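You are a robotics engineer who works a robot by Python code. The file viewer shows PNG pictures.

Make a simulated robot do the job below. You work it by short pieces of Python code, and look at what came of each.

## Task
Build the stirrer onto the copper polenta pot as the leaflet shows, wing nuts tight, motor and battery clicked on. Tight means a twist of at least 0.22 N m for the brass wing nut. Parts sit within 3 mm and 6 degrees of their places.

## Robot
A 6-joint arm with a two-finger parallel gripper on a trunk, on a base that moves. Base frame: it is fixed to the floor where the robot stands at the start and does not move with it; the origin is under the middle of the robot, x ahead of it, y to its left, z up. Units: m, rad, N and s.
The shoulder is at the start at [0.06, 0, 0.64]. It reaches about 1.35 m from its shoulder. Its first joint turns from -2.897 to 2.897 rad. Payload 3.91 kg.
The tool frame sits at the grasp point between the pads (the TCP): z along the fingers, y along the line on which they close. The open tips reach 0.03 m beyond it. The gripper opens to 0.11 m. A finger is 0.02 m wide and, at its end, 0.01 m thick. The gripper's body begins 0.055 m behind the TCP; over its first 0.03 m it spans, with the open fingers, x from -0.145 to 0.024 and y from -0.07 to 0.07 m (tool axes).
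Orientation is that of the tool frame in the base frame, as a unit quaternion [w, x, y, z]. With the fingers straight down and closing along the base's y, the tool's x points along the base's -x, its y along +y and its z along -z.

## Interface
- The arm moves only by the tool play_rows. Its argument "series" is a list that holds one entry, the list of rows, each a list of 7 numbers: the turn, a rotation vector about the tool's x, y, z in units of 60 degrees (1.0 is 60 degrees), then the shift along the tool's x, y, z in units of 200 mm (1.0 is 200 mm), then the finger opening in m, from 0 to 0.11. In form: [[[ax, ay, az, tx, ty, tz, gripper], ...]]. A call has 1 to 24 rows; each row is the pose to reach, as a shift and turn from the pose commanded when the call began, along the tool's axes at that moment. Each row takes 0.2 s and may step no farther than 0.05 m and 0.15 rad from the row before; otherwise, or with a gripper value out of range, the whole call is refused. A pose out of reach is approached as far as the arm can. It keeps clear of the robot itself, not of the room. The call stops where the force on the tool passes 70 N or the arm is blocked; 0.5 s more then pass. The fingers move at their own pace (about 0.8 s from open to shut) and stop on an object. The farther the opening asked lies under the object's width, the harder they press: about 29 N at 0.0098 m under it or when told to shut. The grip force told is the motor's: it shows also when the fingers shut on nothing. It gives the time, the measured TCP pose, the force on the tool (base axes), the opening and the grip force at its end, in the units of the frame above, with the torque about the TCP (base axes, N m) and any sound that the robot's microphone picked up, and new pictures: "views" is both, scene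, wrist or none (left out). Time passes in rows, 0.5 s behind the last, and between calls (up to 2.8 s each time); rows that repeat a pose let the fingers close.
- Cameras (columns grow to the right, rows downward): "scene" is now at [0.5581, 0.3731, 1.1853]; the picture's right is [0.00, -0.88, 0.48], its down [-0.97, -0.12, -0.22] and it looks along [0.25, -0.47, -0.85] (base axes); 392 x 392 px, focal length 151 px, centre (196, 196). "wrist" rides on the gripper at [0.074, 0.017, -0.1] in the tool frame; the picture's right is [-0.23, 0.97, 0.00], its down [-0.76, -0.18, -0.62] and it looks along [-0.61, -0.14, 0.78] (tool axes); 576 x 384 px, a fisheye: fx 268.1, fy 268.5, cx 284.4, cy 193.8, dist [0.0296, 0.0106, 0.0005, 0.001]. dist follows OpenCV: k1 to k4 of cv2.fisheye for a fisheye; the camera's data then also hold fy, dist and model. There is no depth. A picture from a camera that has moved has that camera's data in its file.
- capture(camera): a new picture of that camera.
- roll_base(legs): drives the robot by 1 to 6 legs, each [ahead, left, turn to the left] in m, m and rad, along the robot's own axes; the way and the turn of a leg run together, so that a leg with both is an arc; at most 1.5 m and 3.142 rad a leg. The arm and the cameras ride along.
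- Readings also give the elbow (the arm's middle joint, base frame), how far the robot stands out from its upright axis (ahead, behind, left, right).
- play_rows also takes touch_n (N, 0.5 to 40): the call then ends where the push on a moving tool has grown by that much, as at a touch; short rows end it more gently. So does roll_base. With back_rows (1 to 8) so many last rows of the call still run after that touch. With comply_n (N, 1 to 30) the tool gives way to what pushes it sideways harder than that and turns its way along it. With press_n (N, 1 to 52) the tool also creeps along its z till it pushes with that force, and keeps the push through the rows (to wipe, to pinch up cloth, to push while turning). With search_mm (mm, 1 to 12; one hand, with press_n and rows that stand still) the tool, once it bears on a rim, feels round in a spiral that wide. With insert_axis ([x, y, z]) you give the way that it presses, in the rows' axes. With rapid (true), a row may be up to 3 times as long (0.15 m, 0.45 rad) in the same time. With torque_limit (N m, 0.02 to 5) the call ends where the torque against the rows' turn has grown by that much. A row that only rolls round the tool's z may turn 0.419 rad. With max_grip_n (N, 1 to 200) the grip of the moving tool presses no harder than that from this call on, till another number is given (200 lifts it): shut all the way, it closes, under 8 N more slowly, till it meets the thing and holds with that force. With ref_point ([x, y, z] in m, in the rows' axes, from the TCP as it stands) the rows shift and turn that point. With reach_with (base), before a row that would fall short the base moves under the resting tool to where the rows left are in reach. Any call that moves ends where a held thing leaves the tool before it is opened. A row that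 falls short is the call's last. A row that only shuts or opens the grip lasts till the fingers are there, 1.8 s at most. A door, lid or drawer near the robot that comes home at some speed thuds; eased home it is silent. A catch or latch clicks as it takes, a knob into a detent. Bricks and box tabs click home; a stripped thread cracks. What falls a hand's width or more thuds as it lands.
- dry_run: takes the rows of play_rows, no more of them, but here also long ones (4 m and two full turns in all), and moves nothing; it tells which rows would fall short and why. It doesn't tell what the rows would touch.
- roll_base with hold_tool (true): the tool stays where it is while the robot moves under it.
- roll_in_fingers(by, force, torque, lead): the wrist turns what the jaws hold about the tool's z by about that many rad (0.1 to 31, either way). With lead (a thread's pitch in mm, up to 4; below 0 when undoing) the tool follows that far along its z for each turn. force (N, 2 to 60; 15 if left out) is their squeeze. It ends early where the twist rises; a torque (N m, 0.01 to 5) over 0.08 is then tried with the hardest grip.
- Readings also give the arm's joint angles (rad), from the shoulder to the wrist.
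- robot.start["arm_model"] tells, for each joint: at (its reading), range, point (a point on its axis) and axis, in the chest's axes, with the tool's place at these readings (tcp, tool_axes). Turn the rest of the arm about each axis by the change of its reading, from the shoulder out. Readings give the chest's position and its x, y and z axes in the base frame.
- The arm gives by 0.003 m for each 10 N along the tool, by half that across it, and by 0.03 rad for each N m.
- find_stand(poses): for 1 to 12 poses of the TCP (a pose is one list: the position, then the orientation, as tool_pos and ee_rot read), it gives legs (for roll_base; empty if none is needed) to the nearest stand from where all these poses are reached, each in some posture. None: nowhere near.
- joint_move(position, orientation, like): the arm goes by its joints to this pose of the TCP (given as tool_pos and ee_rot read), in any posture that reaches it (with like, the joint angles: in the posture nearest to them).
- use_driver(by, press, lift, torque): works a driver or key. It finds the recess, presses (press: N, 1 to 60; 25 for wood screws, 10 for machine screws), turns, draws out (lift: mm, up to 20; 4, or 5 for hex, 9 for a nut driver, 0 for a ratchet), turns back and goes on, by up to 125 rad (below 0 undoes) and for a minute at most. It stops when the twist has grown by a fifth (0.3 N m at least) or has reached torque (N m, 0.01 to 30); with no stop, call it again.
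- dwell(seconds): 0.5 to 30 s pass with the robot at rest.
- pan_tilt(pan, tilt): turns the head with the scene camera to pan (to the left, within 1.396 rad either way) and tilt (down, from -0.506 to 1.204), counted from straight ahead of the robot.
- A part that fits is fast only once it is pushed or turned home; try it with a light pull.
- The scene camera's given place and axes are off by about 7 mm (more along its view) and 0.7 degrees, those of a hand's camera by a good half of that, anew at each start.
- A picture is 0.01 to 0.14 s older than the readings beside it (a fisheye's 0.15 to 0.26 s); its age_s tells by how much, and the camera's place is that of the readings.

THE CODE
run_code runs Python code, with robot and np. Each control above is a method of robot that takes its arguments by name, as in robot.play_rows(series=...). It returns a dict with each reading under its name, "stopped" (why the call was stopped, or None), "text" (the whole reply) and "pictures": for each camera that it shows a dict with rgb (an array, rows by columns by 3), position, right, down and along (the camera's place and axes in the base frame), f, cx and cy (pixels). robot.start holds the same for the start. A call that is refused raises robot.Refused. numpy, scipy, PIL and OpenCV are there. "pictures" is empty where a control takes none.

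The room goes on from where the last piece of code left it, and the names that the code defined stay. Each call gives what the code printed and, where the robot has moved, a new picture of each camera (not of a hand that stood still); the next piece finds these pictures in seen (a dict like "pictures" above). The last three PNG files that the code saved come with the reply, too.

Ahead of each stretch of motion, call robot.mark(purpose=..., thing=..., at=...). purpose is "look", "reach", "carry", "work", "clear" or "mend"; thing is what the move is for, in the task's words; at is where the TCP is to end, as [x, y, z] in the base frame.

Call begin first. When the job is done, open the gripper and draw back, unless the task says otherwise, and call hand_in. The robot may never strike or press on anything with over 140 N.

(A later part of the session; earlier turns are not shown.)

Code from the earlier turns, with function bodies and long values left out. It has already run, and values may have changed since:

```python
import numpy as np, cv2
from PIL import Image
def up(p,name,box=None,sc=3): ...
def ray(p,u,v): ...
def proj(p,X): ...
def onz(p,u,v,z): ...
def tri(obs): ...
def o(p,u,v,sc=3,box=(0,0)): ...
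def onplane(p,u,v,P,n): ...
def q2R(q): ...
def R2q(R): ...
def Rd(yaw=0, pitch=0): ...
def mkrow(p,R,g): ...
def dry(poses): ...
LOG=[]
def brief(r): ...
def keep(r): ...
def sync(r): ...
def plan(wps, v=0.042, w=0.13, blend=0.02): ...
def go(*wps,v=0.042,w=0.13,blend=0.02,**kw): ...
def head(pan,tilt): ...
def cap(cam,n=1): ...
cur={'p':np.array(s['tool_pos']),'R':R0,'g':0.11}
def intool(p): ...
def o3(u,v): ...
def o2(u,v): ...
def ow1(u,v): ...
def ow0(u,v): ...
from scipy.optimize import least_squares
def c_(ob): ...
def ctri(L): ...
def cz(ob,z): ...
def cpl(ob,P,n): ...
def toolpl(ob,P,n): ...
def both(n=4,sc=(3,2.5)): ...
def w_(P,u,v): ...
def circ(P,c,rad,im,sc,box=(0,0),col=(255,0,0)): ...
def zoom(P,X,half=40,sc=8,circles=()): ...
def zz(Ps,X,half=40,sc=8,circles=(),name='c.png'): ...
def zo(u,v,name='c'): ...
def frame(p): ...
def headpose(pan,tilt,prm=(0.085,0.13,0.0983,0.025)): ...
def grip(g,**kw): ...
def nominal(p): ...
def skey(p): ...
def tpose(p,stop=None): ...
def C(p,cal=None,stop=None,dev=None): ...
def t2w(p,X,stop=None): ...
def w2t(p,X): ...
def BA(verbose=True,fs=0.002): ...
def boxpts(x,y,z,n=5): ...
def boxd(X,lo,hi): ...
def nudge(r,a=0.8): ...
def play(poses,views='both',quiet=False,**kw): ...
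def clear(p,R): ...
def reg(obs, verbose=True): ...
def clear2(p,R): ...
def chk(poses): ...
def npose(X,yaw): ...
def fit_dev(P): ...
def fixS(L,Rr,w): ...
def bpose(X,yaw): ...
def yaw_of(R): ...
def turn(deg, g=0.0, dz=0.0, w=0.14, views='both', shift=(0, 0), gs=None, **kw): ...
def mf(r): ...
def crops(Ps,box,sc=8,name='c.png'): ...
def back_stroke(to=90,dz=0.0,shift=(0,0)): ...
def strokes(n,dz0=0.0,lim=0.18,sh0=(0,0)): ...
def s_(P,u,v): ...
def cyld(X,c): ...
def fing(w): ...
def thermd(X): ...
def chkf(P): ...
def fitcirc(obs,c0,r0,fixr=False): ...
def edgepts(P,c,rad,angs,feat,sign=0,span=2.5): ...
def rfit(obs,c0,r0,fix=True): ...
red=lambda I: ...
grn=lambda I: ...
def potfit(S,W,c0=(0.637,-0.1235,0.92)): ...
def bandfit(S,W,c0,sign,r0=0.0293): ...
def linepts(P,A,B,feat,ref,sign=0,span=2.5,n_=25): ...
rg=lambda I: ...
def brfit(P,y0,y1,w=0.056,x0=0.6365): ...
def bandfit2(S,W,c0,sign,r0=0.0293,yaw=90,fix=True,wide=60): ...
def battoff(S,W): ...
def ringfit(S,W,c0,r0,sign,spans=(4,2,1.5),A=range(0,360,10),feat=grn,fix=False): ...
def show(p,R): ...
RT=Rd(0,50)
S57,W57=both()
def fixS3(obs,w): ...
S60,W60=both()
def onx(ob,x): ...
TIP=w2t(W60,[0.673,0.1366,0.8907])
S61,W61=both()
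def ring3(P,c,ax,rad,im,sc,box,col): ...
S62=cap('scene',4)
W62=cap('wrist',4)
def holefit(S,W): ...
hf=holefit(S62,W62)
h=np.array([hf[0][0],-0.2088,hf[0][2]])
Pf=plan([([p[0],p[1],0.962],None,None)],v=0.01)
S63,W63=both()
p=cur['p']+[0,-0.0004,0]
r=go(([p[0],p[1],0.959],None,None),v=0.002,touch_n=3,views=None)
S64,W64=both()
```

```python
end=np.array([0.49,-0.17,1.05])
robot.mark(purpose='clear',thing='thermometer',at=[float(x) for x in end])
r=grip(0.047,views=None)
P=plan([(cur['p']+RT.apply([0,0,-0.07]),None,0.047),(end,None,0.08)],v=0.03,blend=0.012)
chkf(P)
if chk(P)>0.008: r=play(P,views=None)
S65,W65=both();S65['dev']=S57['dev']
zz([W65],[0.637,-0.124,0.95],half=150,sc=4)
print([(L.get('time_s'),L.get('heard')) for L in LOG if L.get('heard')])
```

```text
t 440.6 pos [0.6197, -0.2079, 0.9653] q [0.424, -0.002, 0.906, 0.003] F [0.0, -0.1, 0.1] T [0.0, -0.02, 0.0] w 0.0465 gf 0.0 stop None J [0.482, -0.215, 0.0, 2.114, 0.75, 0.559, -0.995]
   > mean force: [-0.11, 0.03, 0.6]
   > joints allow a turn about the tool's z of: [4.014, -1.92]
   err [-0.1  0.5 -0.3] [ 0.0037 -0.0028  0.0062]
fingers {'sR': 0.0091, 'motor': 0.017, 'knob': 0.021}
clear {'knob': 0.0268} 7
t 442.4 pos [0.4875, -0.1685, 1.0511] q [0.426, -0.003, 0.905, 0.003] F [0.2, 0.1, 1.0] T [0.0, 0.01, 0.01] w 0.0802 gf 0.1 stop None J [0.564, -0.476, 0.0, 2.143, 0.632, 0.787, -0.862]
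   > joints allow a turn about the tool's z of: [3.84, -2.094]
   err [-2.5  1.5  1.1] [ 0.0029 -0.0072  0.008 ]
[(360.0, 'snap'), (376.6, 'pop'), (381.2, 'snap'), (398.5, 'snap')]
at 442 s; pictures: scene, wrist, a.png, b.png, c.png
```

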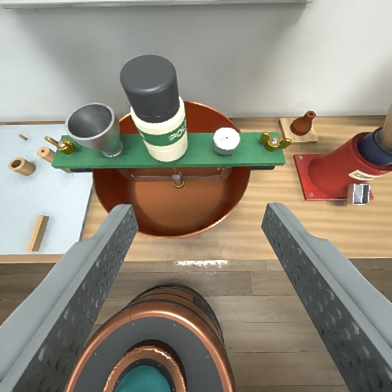

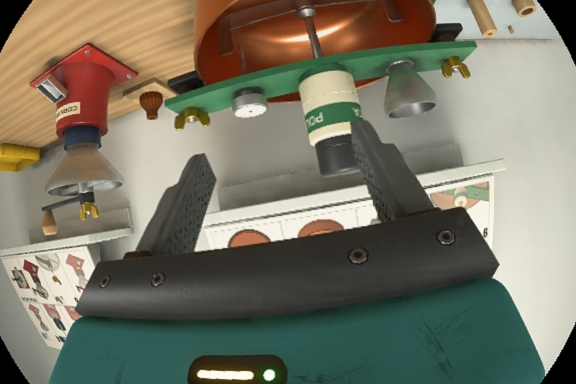

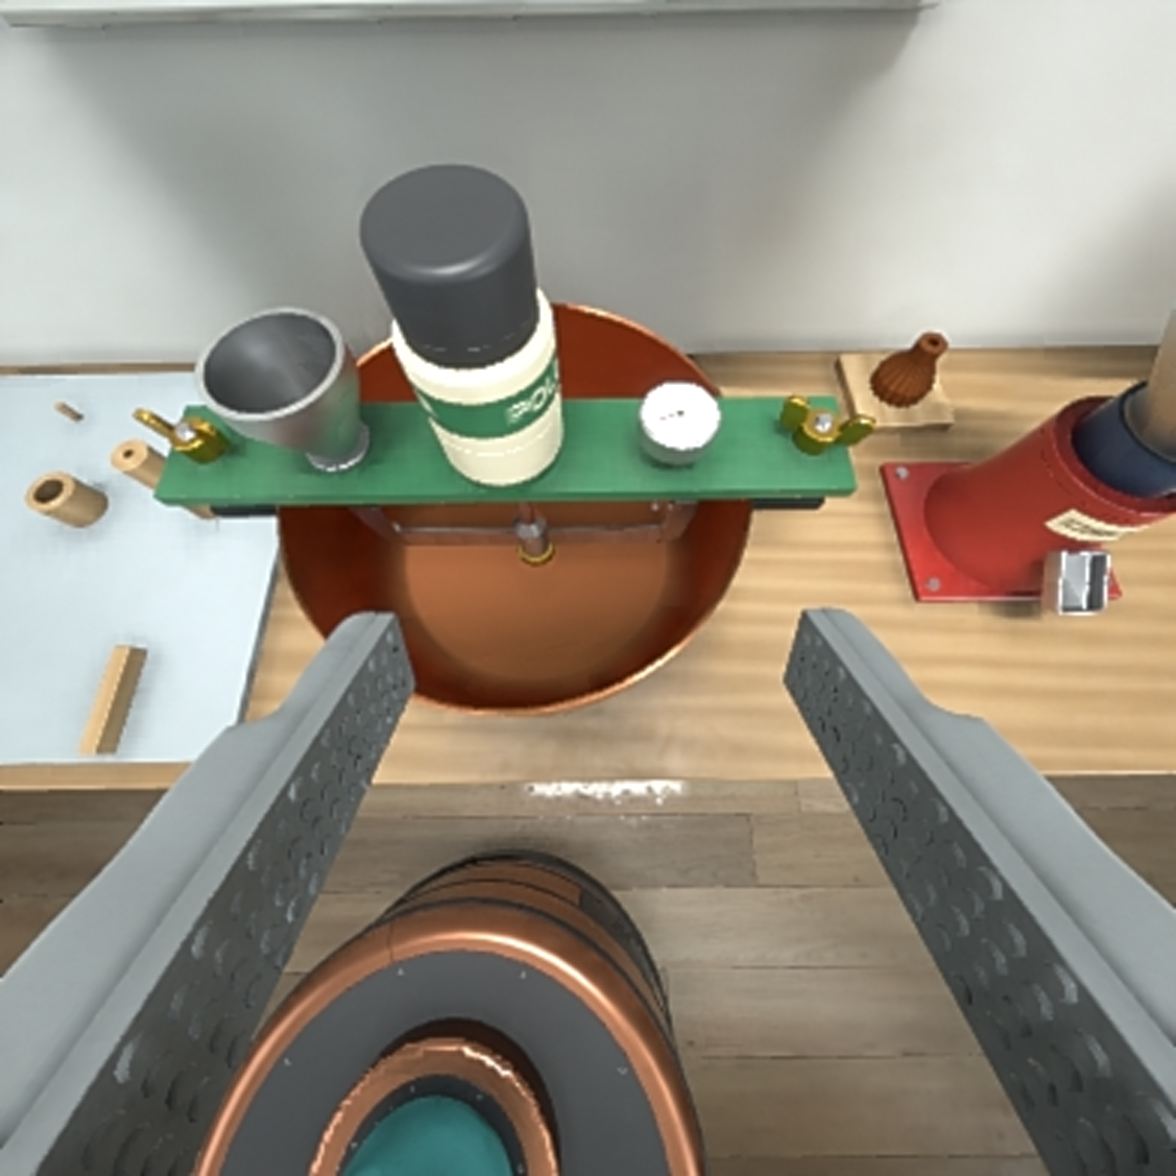

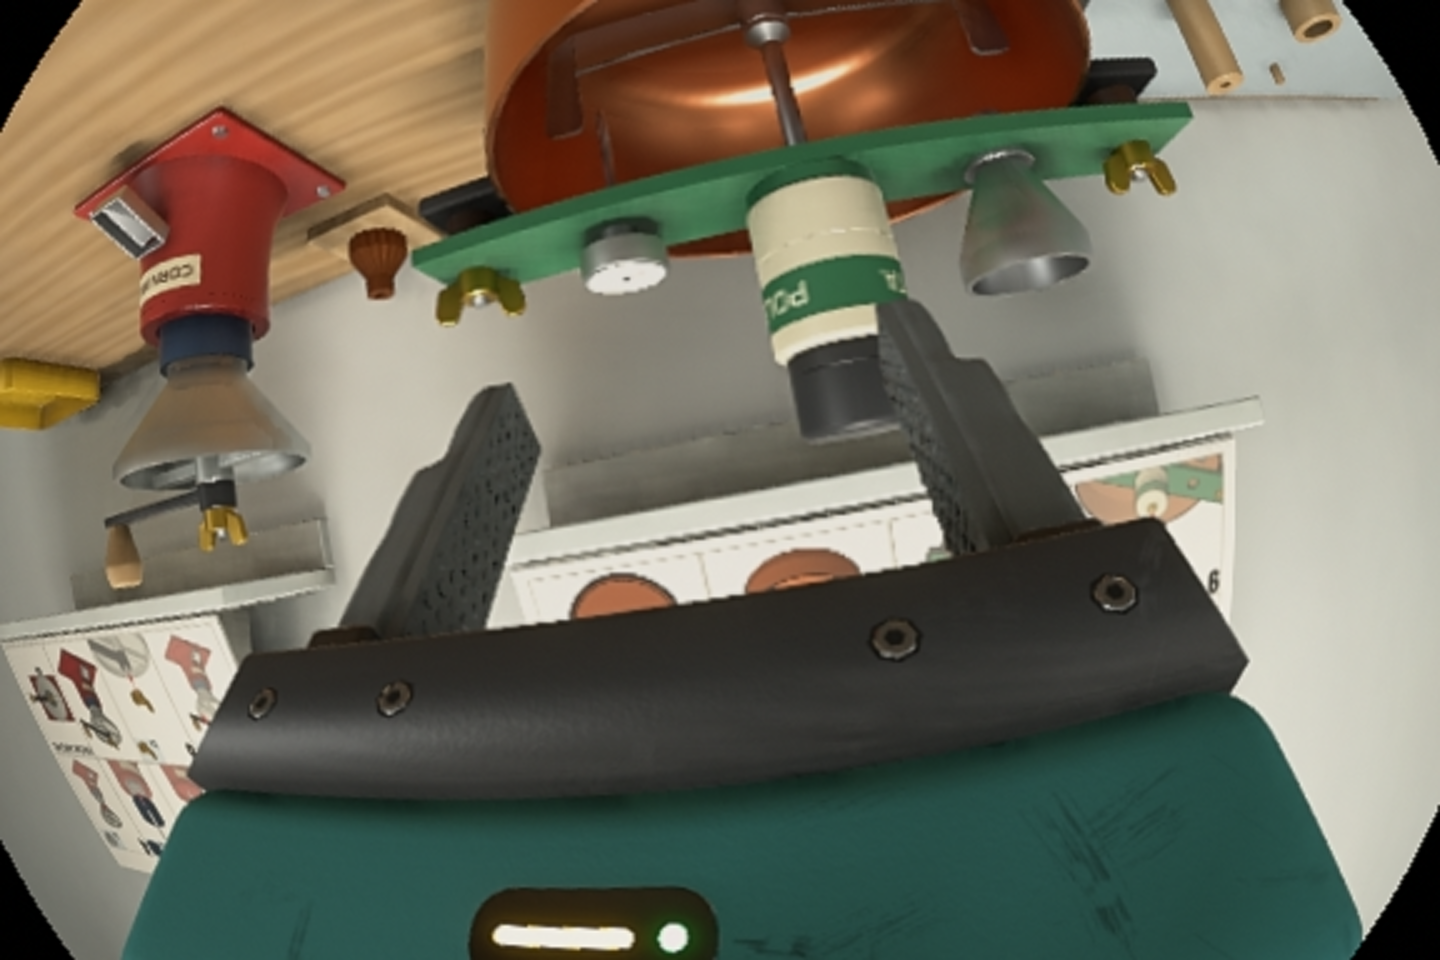

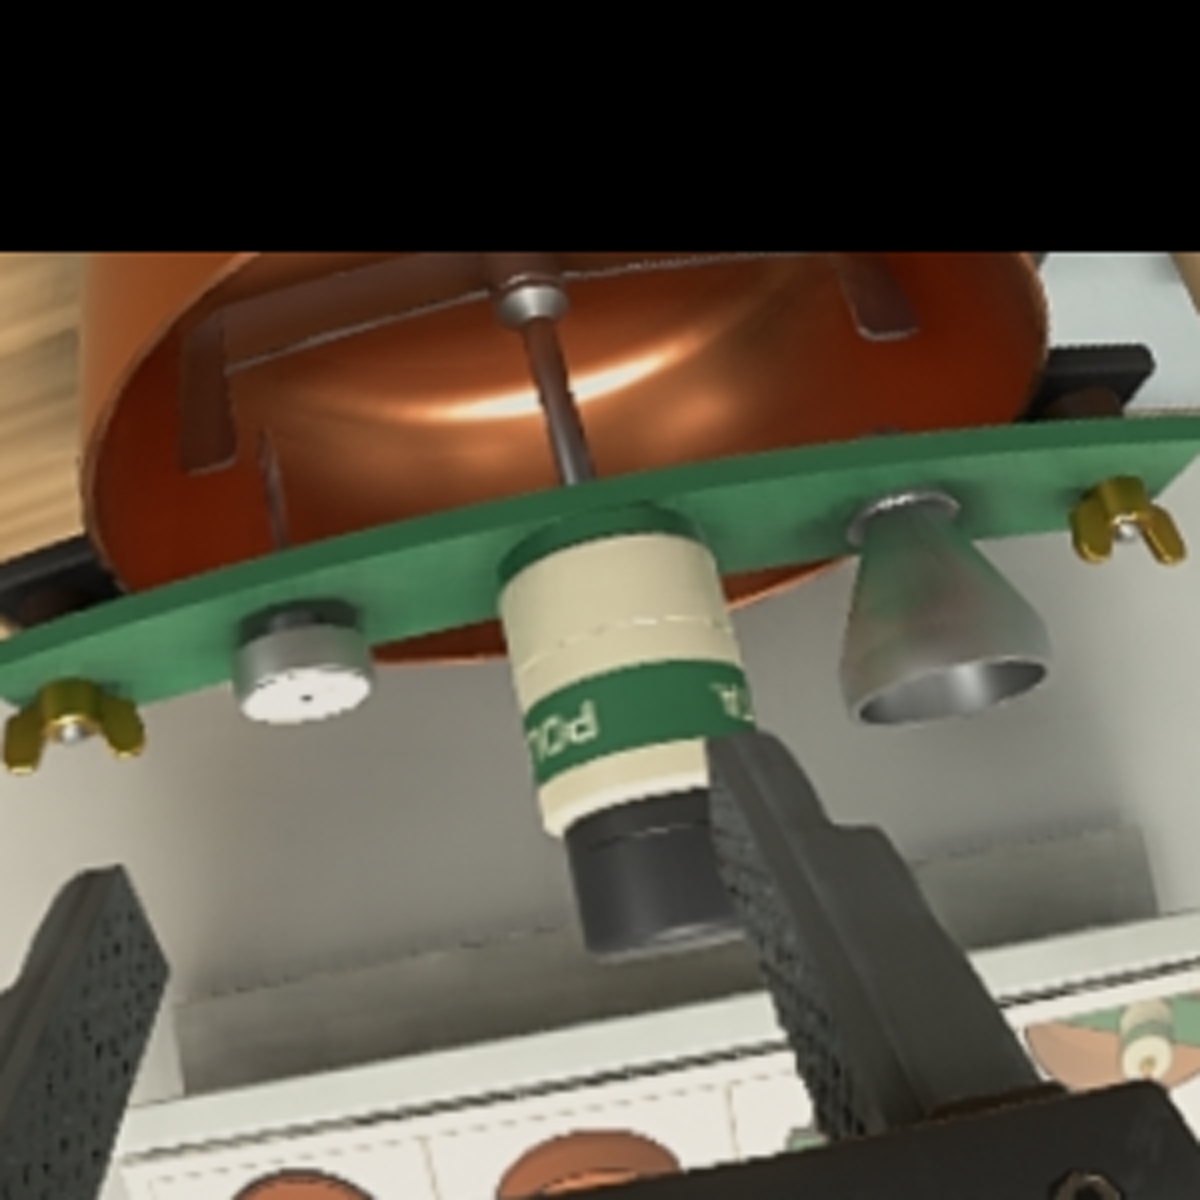

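```python
a_=cv2.resize(W63['rgb'][150:250,370:520],None,fx=5,fy=5,interpolation=cv2.INTER_CUBIC)[::-1,::-1]
b_=cv2.resize(W62['rgb'][70:170,350:500],None,fx=5,fy=5,interpolation=cv2.INTER_CUBIC)[::-1,::-1]
c_1=cv2.resize(W64['rgb'][55:155,350:500],None,fx=5,fy=5,interpolation=cv2.INTER_CUBIC)[::-1,::-1]
d_1=cv2.resize(W60['rgb'][220:320,0:150],None,fx=5,fy=5,interpolation=cv2.INTER_CUBIC)[::-1,::-1]
Image.fromarray(np.vstack([np.hstack([a_,b_]),np.hstack([c_1,d_1])])).save('c.png')
print('dial',ctri([s_(S65,680,413),w_(W65,626,278)]),'battery top',ctri([s_(S65,445,217),w_(W65,848,428)]),'funnel',ctri([s_(S65,272,362),w_(W65,1028,274)]))
```

```text
dial (array([ 0.6355, -0.2071,  0.9588]), [0.5, 0.5]) battery top (array([ 0.6341, -0.1261,  1.0411]), [1.3, 1.3]) funnel (array([ 0.6366, -0.0376,  0.9888]), [1.1, 1.1])
at 442 s; pictures: c.png
```

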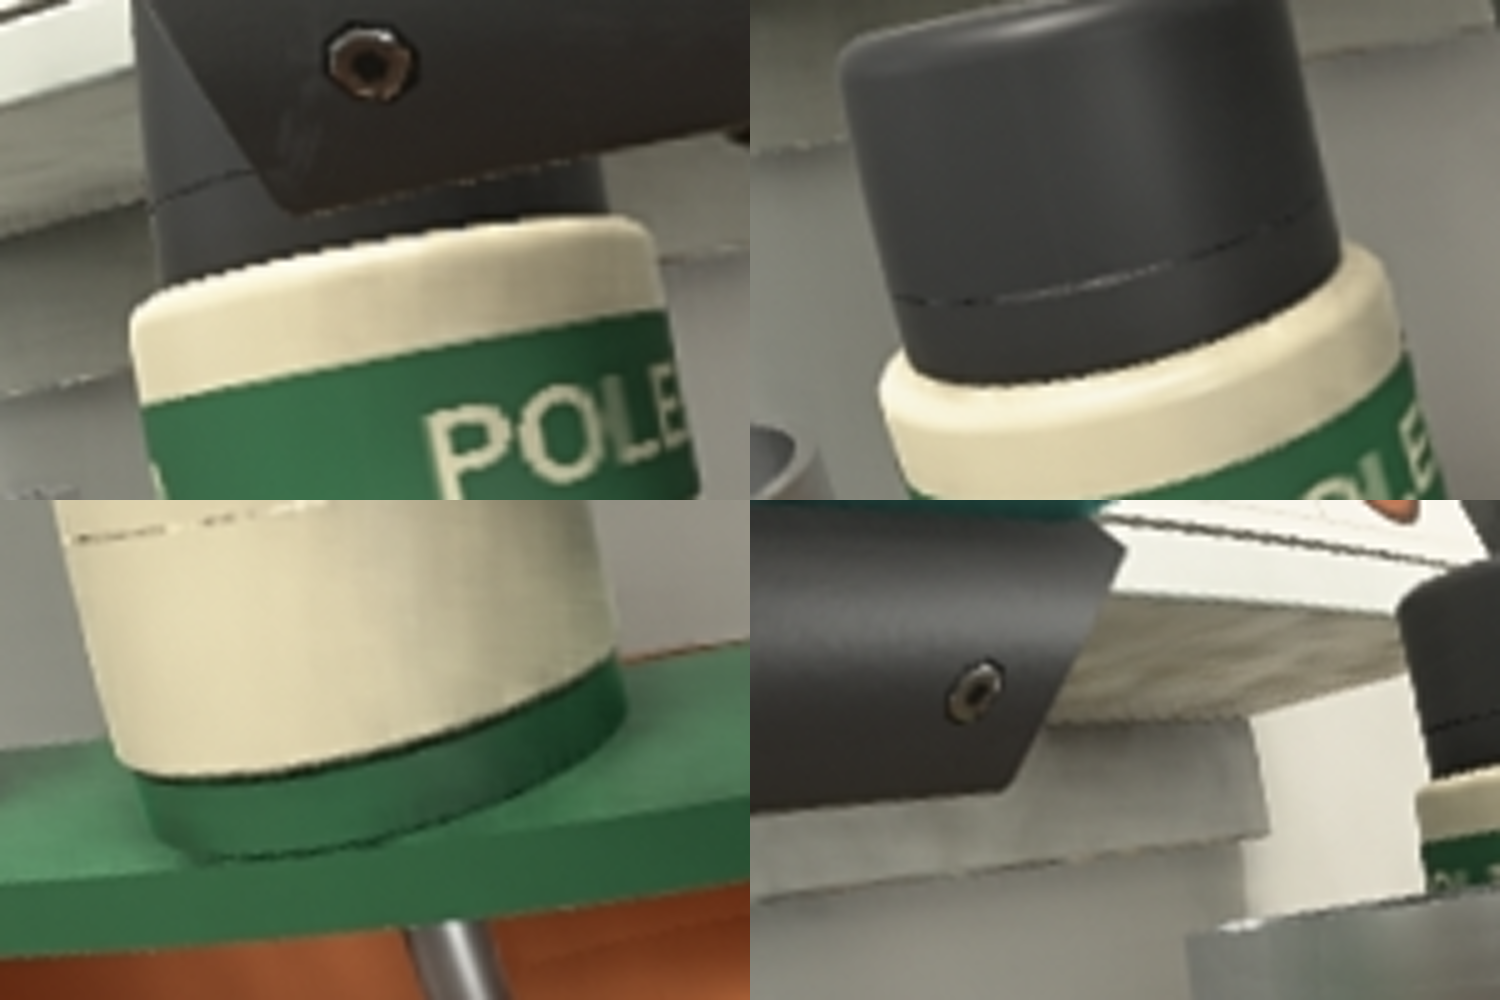

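Request:
hand_in()

```text
Handed in.
```

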